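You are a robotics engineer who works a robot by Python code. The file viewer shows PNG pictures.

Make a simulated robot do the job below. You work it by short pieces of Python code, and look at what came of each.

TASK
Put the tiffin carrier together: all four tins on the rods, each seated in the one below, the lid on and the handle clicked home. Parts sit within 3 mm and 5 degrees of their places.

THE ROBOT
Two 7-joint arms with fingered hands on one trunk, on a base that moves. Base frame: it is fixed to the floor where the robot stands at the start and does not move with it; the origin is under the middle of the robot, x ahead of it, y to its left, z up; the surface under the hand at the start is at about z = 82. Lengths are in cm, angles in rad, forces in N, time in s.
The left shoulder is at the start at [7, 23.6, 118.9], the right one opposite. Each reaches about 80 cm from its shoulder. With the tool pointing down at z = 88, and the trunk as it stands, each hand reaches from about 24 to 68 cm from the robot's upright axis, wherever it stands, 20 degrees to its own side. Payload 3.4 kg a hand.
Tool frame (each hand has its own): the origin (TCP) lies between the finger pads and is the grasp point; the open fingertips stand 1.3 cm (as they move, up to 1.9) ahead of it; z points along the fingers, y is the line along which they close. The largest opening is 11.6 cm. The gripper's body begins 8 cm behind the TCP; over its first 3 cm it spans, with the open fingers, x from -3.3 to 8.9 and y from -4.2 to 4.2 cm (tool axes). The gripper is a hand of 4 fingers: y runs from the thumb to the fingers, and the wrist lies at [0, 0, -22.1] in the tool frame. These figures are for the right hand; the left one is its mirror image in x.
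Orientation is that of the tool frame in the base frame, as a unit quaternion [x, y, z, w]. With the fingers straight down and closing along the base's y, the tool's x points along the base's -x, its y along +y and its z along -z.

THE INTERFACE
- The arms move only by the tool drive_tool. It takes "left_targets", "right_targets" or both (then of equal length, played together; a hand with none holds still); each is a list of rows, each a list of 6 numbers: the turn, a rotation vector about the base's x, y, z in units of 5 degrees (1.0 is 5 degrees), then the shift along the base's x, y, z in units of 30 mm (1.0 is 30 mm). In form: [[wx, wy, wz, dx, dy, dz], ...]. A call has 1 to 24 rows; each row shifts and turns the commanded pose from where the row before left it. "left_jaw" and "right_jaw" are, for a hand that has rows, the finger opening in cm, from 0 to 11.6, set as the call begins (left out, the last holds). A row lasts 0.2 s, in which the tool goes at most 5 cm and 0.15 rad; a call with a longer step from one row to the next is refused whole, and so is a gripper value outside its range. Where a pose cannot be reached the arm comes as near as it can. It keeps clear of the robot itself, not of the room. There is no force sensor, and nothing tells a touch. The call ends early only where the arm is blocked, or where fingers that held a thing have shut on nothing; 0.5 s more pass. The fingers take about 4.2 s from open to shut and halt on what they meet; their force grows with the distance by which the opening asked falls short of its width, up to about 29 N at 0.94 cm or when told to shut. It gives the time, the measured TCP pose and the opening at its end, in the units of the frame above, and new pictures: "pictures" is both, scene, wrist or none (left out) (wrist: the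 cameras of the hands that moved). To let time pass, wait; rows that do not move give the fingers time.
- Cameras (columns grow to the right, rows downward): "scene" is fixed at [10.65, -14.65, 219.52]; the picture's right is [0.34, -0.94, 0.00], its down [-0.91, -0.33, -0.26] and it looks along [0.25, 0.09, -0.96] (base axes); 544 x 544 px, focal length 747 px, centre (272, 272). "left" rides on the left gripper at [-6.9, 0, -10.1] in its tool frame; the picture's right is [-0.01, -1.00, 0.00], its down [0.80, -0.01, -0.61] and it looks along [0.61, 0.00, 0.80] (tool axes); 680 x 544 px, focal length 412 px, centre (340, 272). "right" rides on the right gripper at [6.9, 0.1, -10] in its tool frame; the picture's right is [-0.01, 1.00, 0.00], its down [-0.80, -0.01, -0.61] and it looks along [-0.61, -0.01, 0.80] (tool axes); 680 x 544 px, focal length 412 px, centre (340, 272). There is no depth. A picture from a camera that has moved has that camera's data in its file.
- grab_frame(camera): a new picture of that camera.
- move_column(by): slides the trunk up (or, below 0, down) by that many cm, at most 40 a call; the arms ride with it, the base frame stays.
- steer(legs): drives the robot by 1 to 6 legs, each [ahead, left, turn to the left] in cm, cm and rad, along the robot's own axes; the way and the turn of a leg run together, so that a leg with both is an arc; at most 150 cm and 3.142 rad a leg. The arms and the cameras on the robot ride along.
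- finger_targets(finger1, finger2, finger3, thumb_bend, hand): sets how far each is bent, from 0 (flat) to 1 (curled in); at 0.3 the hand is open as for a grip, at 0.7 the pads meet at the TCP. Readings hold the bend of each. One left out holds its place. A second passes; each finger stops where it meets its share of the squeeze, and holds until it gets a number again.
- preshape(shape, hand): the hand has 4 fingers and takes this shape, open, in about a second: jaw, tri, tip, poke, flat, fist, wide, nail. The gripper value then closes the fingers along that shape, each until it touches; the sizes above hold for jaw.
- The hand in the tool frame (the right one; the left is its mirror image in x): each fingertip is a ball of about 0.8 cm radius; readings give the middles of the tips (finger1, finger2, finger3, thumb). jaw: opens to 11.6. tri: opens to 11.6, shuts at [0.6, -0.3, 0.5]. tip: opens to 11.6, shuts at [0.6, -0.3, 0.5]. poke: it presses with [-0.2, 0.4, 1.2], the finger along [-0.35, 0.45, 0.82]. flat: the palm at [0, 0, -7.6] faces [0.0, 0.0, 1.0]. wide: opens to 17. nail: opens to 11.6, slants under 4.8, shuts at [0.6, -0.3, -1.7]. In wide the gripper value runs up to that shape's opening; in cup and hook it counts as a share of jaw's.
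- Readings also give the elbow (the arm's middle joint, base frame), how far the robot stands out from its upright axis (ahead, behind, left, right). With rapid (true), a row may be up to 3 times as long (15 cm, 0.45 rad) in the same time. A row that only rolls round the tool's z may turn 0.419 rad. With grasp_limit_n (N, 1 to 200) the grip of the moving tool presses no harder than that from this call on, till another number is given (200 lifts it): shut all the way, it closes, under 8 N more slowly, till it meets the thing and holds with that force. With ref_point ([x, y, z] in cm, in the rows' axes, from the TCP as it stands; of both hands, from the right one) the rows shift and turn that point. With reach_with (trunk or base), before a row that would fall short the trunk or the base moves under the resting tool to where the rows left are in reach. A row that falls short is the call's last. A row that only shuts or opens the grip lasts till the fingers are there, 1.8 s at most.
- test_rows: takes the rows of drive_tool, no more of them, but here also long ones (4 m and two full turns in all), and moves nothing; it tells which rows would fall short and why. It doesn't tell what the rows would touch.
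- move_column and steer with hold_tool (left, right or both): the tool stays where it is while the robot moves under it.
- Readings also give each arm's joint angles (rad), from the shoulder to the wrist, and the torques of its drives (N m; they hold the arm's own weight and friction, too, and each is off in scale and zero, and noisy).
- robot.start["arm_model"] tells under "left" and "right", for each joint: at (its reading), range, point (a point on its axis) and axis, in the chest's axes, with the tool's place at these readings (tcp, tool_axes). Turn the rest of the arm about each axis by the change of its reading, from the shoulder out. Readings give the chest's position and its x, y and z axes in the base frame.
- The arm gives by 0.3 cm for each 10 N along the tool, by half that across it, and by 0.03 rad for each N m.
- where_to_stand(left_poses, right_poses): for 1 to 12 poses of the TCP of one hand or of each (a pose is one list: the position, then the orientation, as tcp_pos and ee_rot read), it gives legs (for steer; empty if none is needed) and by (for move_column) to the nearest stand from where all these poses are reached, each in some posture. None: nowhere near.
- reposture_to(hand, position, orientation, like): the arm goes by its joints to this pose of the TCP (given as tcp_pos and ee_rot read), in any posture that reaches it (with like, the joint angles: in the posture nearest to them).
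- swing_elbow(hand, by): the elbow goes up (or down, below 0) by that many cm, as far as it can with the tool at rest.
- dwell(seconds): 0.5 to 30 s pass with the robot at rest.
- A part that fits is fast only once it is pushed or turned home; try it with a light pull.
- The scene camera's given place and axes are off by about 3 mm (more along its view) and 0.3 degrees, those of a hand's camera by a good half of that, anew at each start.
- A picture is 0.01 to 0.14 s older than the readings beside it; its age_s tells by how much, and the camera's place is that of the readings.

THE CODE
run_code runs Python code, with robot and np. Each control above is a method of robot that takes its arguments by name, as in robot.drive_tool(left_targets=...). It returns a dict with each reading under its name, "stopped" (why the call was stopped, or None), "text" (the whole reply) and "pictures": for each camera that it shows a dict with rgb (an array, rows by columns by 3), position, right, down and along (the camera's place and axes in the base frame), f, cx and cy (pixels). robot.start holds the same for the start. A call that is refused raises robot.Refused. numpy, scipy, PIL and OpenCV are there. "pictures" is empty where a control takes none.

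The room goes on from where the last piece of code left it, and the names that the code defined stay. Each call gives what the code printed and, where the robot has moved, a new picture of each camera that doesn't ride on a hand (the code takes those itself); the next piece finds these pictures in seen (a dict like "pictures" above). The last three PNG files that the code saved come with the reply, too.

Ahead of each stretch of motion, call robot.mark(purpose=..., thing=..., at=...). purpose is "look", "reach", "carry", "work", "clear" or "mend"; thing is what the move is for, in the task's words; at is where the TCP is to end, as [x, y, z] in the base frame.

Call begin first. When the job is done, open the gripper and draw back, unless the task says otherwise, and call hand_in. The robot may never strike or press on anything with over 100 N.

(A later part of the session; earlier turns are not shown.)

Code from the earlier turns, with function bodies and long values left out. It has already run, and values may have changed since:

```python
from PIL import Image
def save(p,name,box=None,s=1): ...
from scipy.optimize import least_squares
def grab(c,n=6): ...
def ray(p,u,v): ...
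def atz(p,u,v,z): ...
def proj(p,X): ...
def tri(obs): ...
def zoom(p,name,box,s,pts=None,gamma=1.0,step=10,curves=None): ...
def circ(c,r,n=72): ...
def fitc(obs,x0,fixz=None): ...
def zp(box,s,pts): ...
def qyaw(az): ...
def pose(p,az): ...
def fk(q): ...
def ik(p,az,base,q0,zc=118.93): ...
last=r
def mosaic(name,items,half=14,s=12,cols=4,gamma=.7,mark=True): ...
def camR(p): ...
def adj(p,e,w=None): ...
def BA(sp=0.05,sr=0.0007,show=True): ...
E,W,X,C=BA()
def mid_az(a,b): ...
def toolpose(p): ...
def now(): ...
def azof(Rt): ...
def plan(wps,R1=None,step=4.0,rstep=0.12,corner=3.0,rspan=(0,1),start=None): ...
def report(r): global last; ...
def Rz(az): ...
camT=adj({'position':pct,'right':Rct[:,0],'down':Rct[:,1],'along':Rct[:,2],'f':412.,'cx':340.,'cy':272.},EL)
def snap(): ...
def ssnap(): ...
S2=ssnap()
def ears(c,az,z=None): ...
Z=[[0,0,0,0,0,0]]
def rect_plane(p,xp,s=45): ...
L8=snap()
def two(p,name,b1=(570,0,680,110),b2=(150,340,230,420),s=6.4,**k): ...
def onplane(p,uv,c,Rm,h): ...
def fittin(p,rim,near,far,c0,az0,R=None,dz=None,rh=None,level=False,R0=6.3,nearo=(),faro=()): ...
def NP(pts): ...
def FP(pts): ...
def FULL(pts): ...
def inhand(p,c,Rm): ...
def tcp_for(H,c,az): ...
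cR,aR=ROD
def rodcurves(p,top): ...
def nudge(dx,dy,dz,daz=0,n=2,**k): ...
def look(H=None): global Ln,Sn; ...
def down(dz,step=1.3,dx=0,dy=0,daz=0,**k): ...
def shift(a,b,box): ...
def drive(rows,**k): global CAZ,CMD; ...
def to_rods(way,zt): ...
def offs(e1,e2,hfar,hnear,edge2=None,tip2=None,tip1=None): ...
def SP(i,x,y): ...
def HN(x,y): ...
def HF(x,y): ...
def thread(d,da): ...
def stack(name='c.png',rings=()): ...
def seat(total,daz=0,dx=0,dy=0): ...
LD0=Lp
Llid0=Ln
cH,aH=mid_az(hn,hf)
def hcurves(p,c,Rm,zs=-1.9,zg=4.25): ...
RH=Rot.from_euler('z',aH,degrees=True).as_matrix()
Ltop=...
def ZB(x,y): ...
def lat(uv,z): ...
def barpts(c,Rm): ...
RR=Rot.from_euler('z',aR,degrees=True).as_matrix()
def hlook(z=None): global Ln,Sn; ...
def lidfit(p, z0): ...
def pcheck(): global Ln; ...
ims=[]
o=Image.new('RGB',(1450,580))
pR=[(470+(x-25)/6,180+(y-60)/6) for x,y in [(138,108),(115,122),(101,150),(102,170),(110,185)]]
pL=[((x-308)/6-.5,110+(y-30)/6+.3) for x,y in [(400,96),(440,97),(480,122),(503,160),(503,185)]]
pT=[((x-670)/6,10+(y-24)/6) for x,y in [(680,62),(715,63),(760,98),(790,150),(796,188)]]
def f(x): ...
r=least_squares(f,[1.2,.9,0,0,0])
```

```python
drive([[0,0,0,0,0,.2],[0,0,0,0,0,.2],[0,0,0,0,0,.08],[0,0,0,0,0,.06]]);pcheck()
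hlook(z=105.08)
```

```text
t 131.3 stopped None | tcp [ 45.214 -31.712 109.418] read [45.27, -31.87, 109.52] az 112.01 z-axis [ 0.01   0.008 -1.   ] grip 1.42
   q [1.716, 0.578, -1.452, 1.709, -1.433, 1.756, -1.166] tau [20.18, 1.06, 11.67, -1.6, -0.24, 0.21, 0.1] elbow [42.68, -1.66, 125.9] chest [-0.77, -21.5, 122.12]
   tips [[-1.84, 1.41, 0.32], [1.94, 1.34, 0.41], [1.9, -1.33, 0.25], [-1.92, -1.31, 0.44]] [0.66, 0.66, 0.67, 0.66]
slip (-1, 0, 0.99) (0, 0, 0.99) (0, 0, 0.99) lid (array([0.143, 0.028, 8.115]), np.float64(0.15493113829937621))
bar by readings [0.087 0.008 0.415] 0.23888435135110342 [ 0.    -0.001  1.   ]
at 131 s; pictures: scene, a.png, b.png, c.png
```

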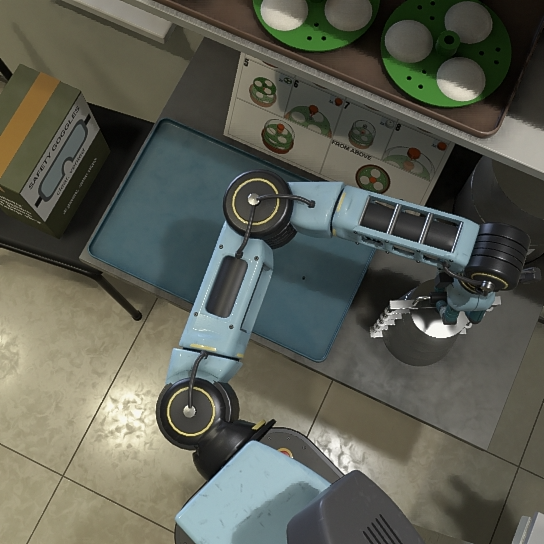

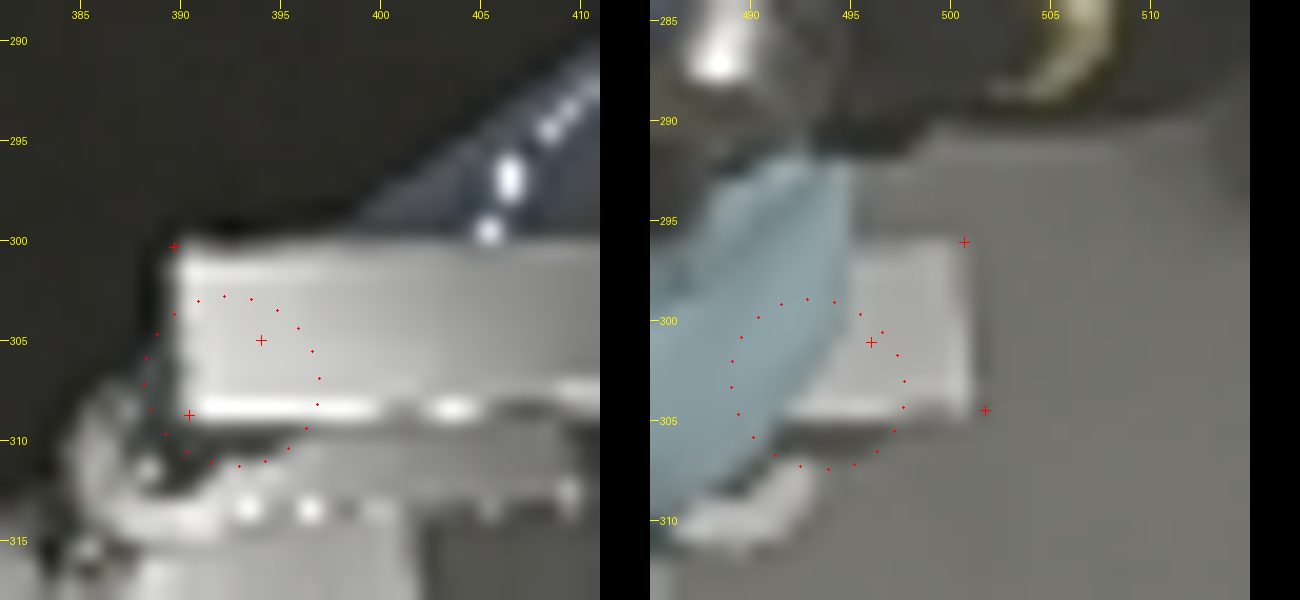

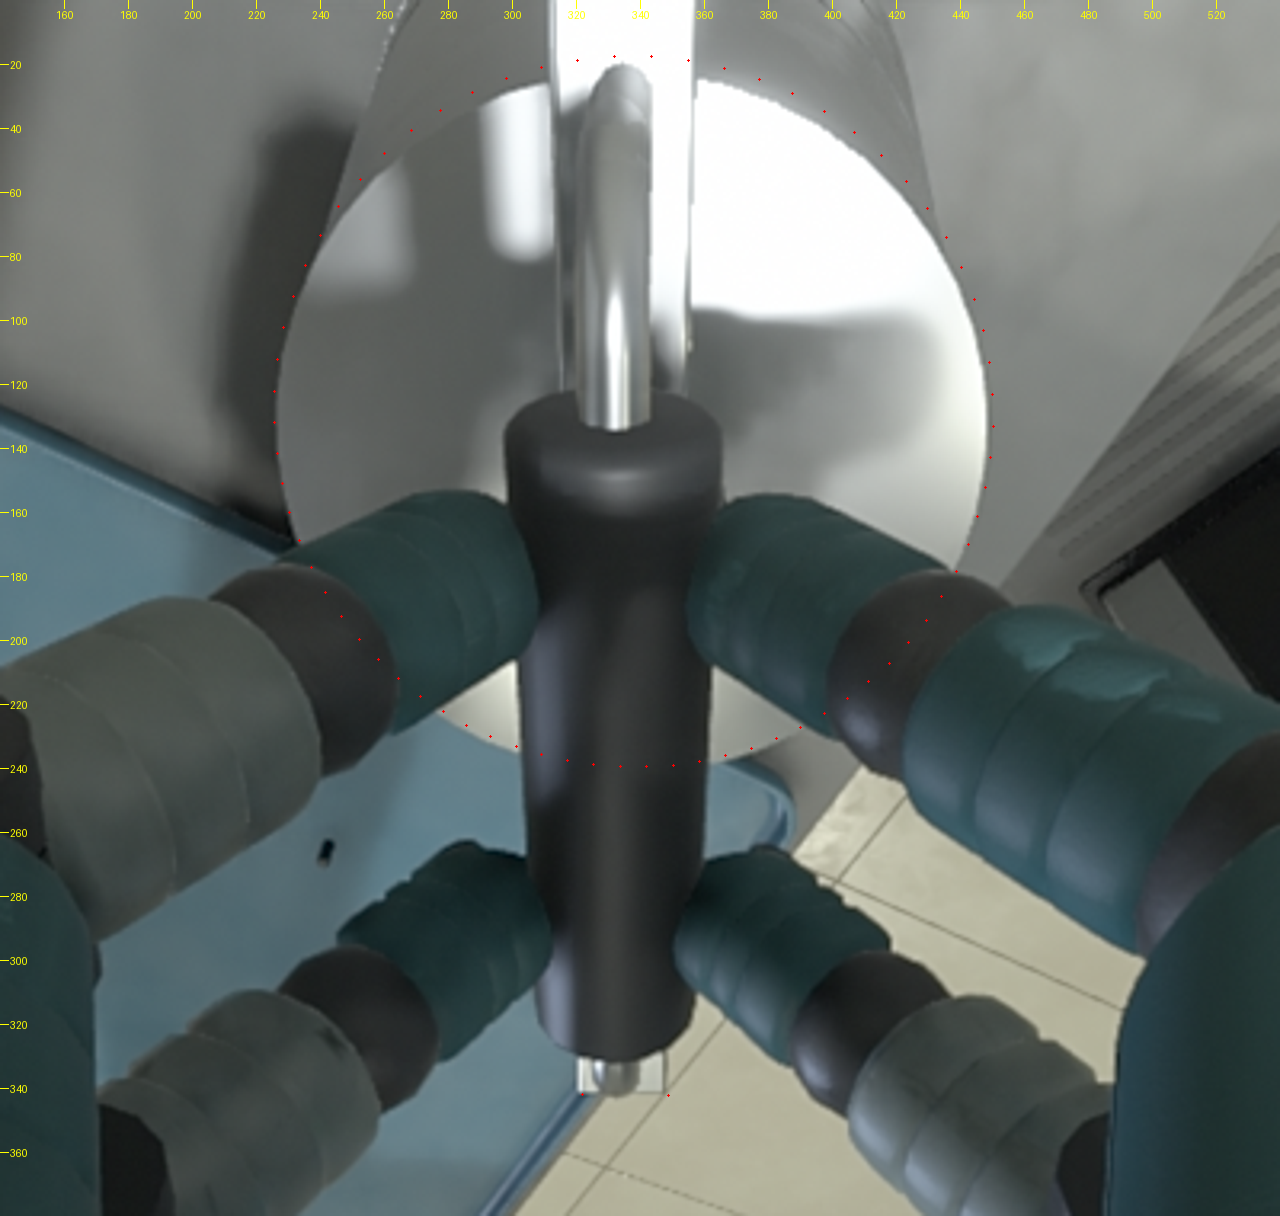

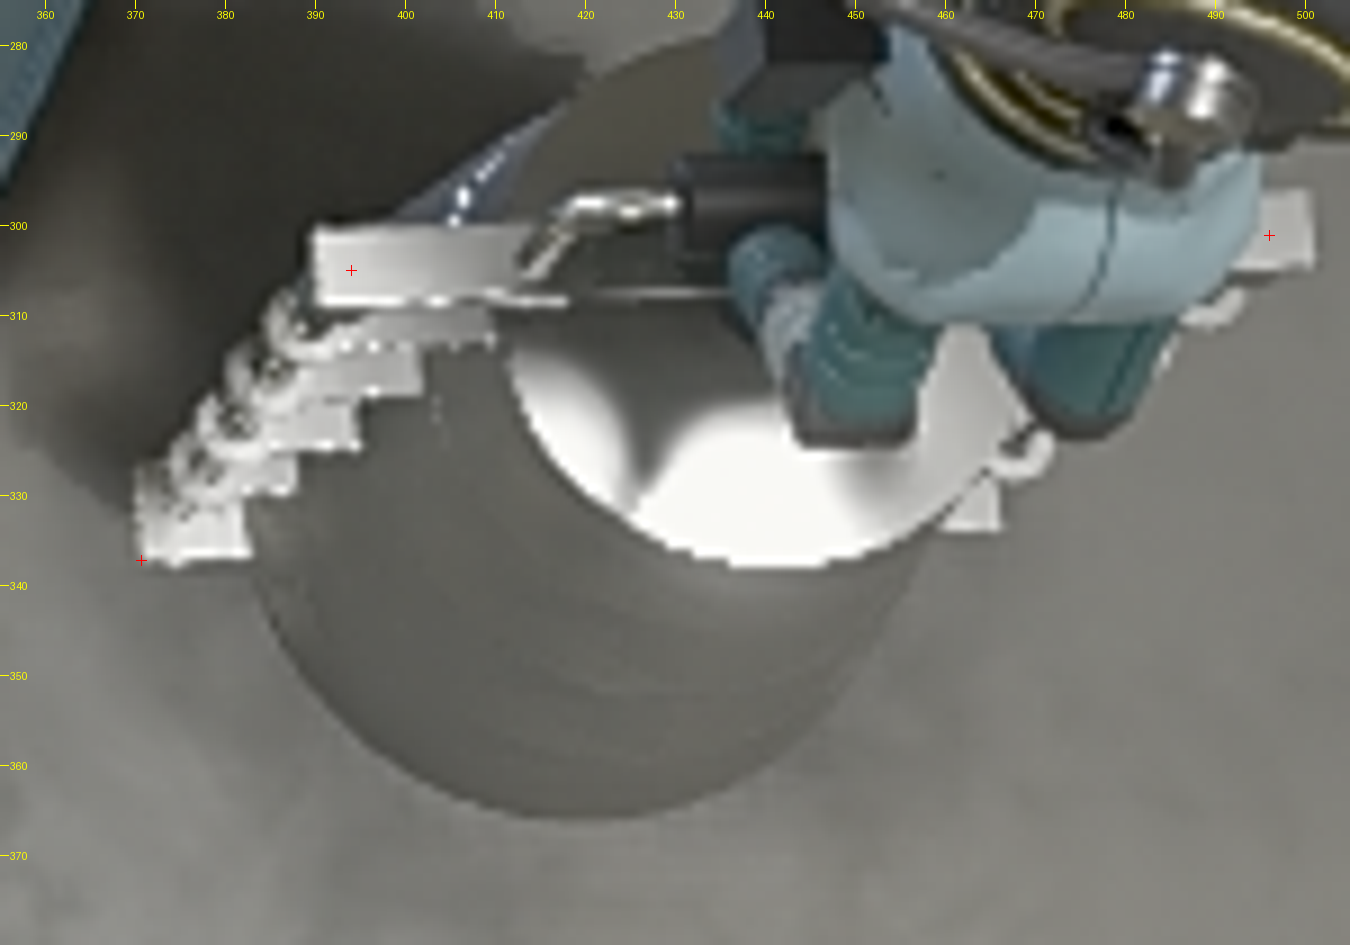

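```python
robot.mark(purpose="clear",thing="handle",at=[42,-6,112])
drive([[0,0,0,0,0,-.09]])
drive(Z,left_jaw=5.0)
if last['left_grip_width']>4.4:
    p0,_=now()
    drive(plan([[p0[0]-.3,p0[1],113.2],[42,-6,112.5]],corner=2,step=3.5),left_jaw=9.0)
Ln=snap();Sn=ssnap()
ci=np.array([cR[0],cR[1],105.08])
zoom(Sn,'a.png',(355,265,515,380),8.5,gamma=.8,pts=list(proj(Sn,barpts(ci,RR)))+list(proj(Sn,[X[k]*[1,1,0]+[0,0,87+4.57*i] for k in ('rod1t','rod2t') for i in range(4)]))+[proj(Sn,X['tab1a']),proj(Sn,X['tab2a'])],curves=[proj(Sn,circ([cR[0],cR[1],101.4],4.97,48))])
dd=np.abs(Sn['rgb']-S2['rgb']).mean(2)
Image.fromarray(np.clip(dd*4,0,255).astype(np.uint8)).resize((1088,1088)).save('b.png')
Rn=grab('right');zoom(Rn,'c.png',(540,0,680,230),5,gamma=.7)
```

```text
t 131.8 stopped None | tcp [ 45.219 -31.722 109.42 ] read [45.29, -31.88, 109.52] az 112.04 z-axis [ 0.011  0.007 -1.   ] grip 1.42
   q [1.714, 0.578, -1.454, 1.709, -1.436, 1.756, -1.166] tau [18.35, 0.11, 10.69, -1.38, -0.5, 0.03, 0.01] elbow [42.68, -1.66, 125.9] chest [-0.81, -21.47, 122.16]
   tips [[-1.84, 1.41, 0.32], [1.94, 1.34, 0.41], [1.9, -1.33, 0.25], [-1.92, -1.31, 0.44]] [0.66, 0.66, 0.67, 0.66]
t 132.9 stopped None | tcp [ 45.245 -31.708 109.426] read [45.3, -31.86, 109.52] az 112.09 z-axis [ 0.01   0.008 -1.   ] grip 5.04
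   q [1.714, 0.578, -1.454, 1.707, -1.435, 1.756, -1.166] tau [16.73, 0.42, 9.61, -1.35, 0.2, -0.02, 0.06] elbow [42.68, -1.66, 125.9] chest [-0.79, -21.45, 122.16]
   tips [[-1.93, 3.2, 0.31], [1.91, 3.2, 0.38], [1.91, -3.34, 0.41], [-1.92, -3.38, 0.46]] [0.53, 0.53, 0.53, 0.52]
t 135.5 stopped None | tcp [ 42.107  -5.988 112.437] read [42.17, -6.01, 112.53] az 112.01 z-axis [ 0.011  0.006 -1.   ] grip 8.89
   q [1.822, 1.525, -1.356, 2.285, -1.26, 1.911, -1.503] tau [6.91, -1.76, 7.25, -1.55, -0.04, -0.01, -0.12] elbow [30.34, 20.15, 123.83] chest [-0.78, -21.43, 122.28]
   tips [[-1.92, 5.33, 0.52], [1.93, 5.33, 0.53], [1.91, -5.28, 0.46], [-1.88, -5.26, 0.49]] [0.39, 0.39, 0.39, 0.39]
at 136 s; pictures: scene, a.png, b.png, c.png
```

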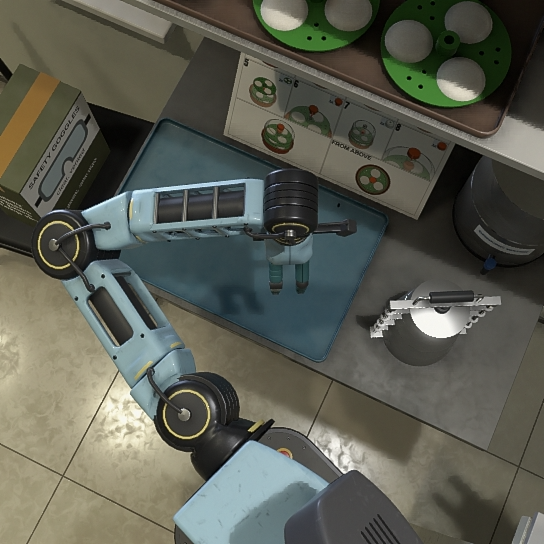

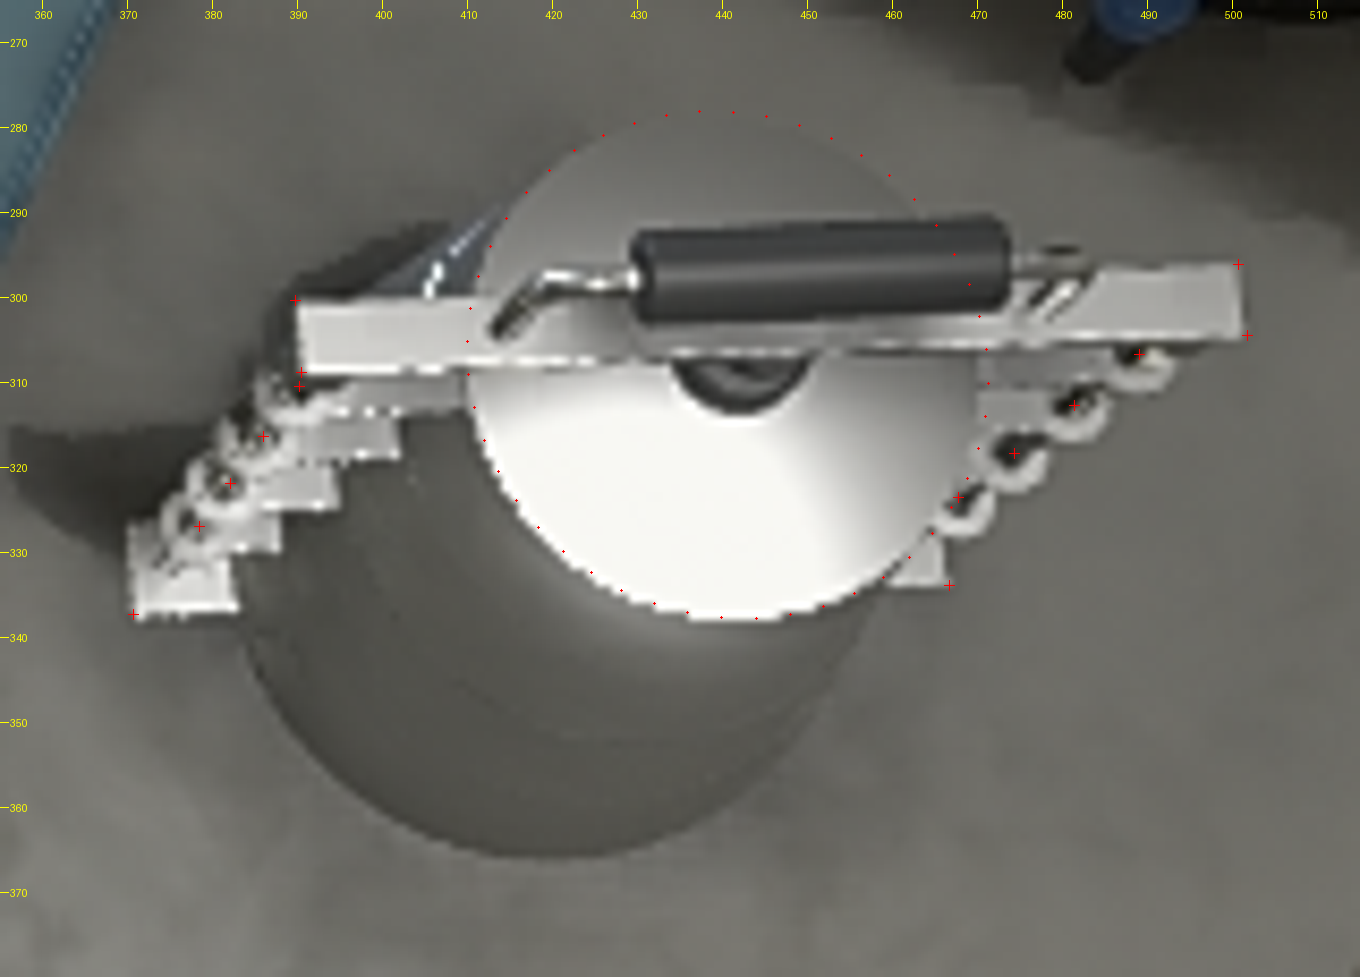

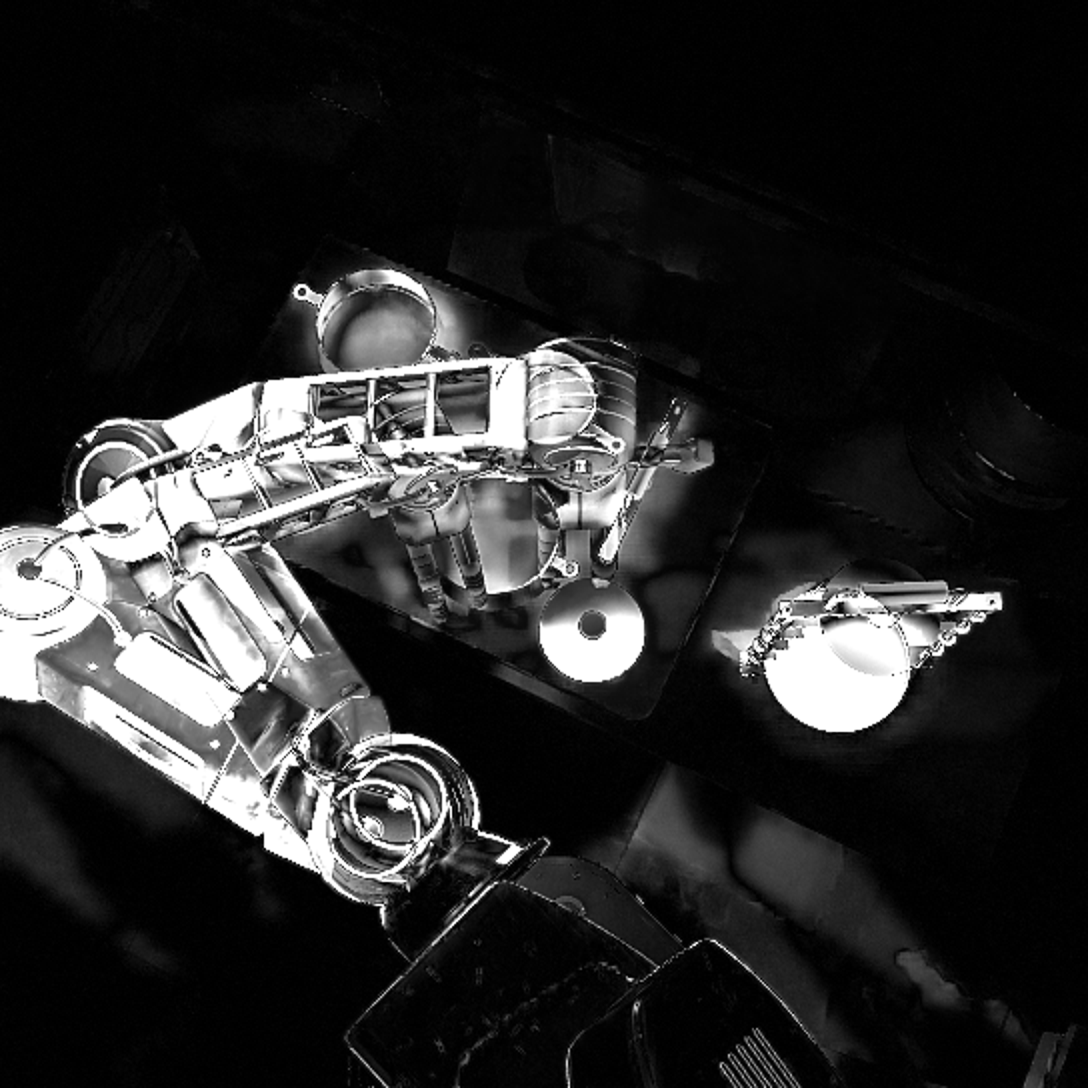

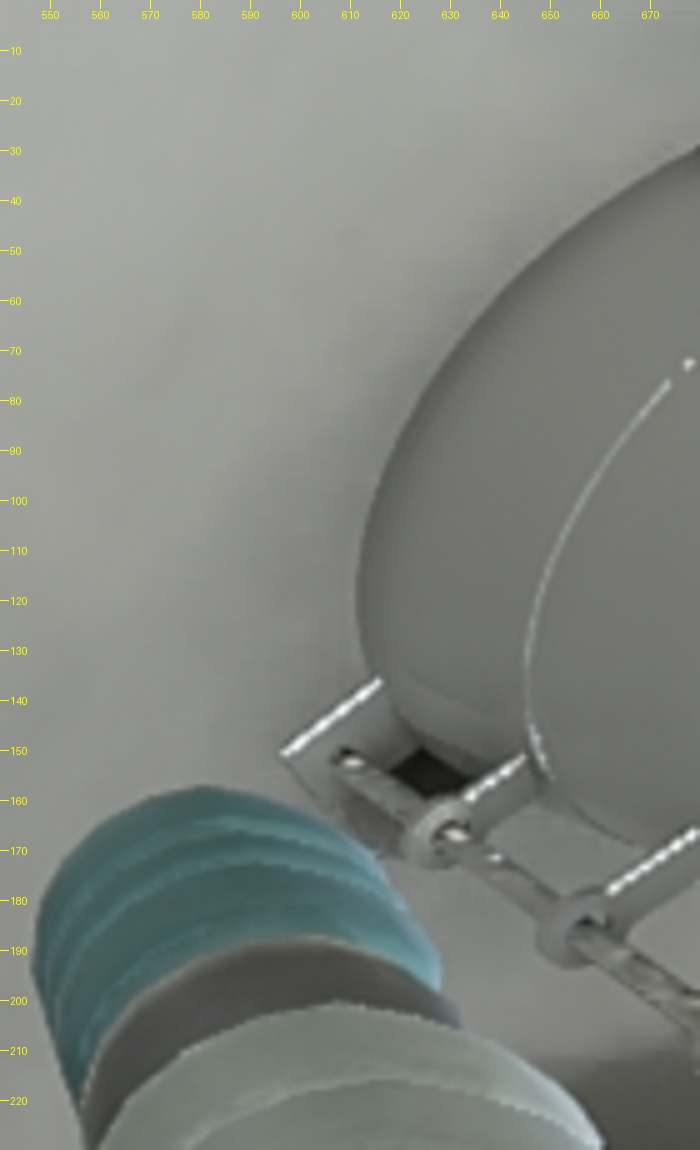

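Request:
hand_in()

```text
Handed in.
```

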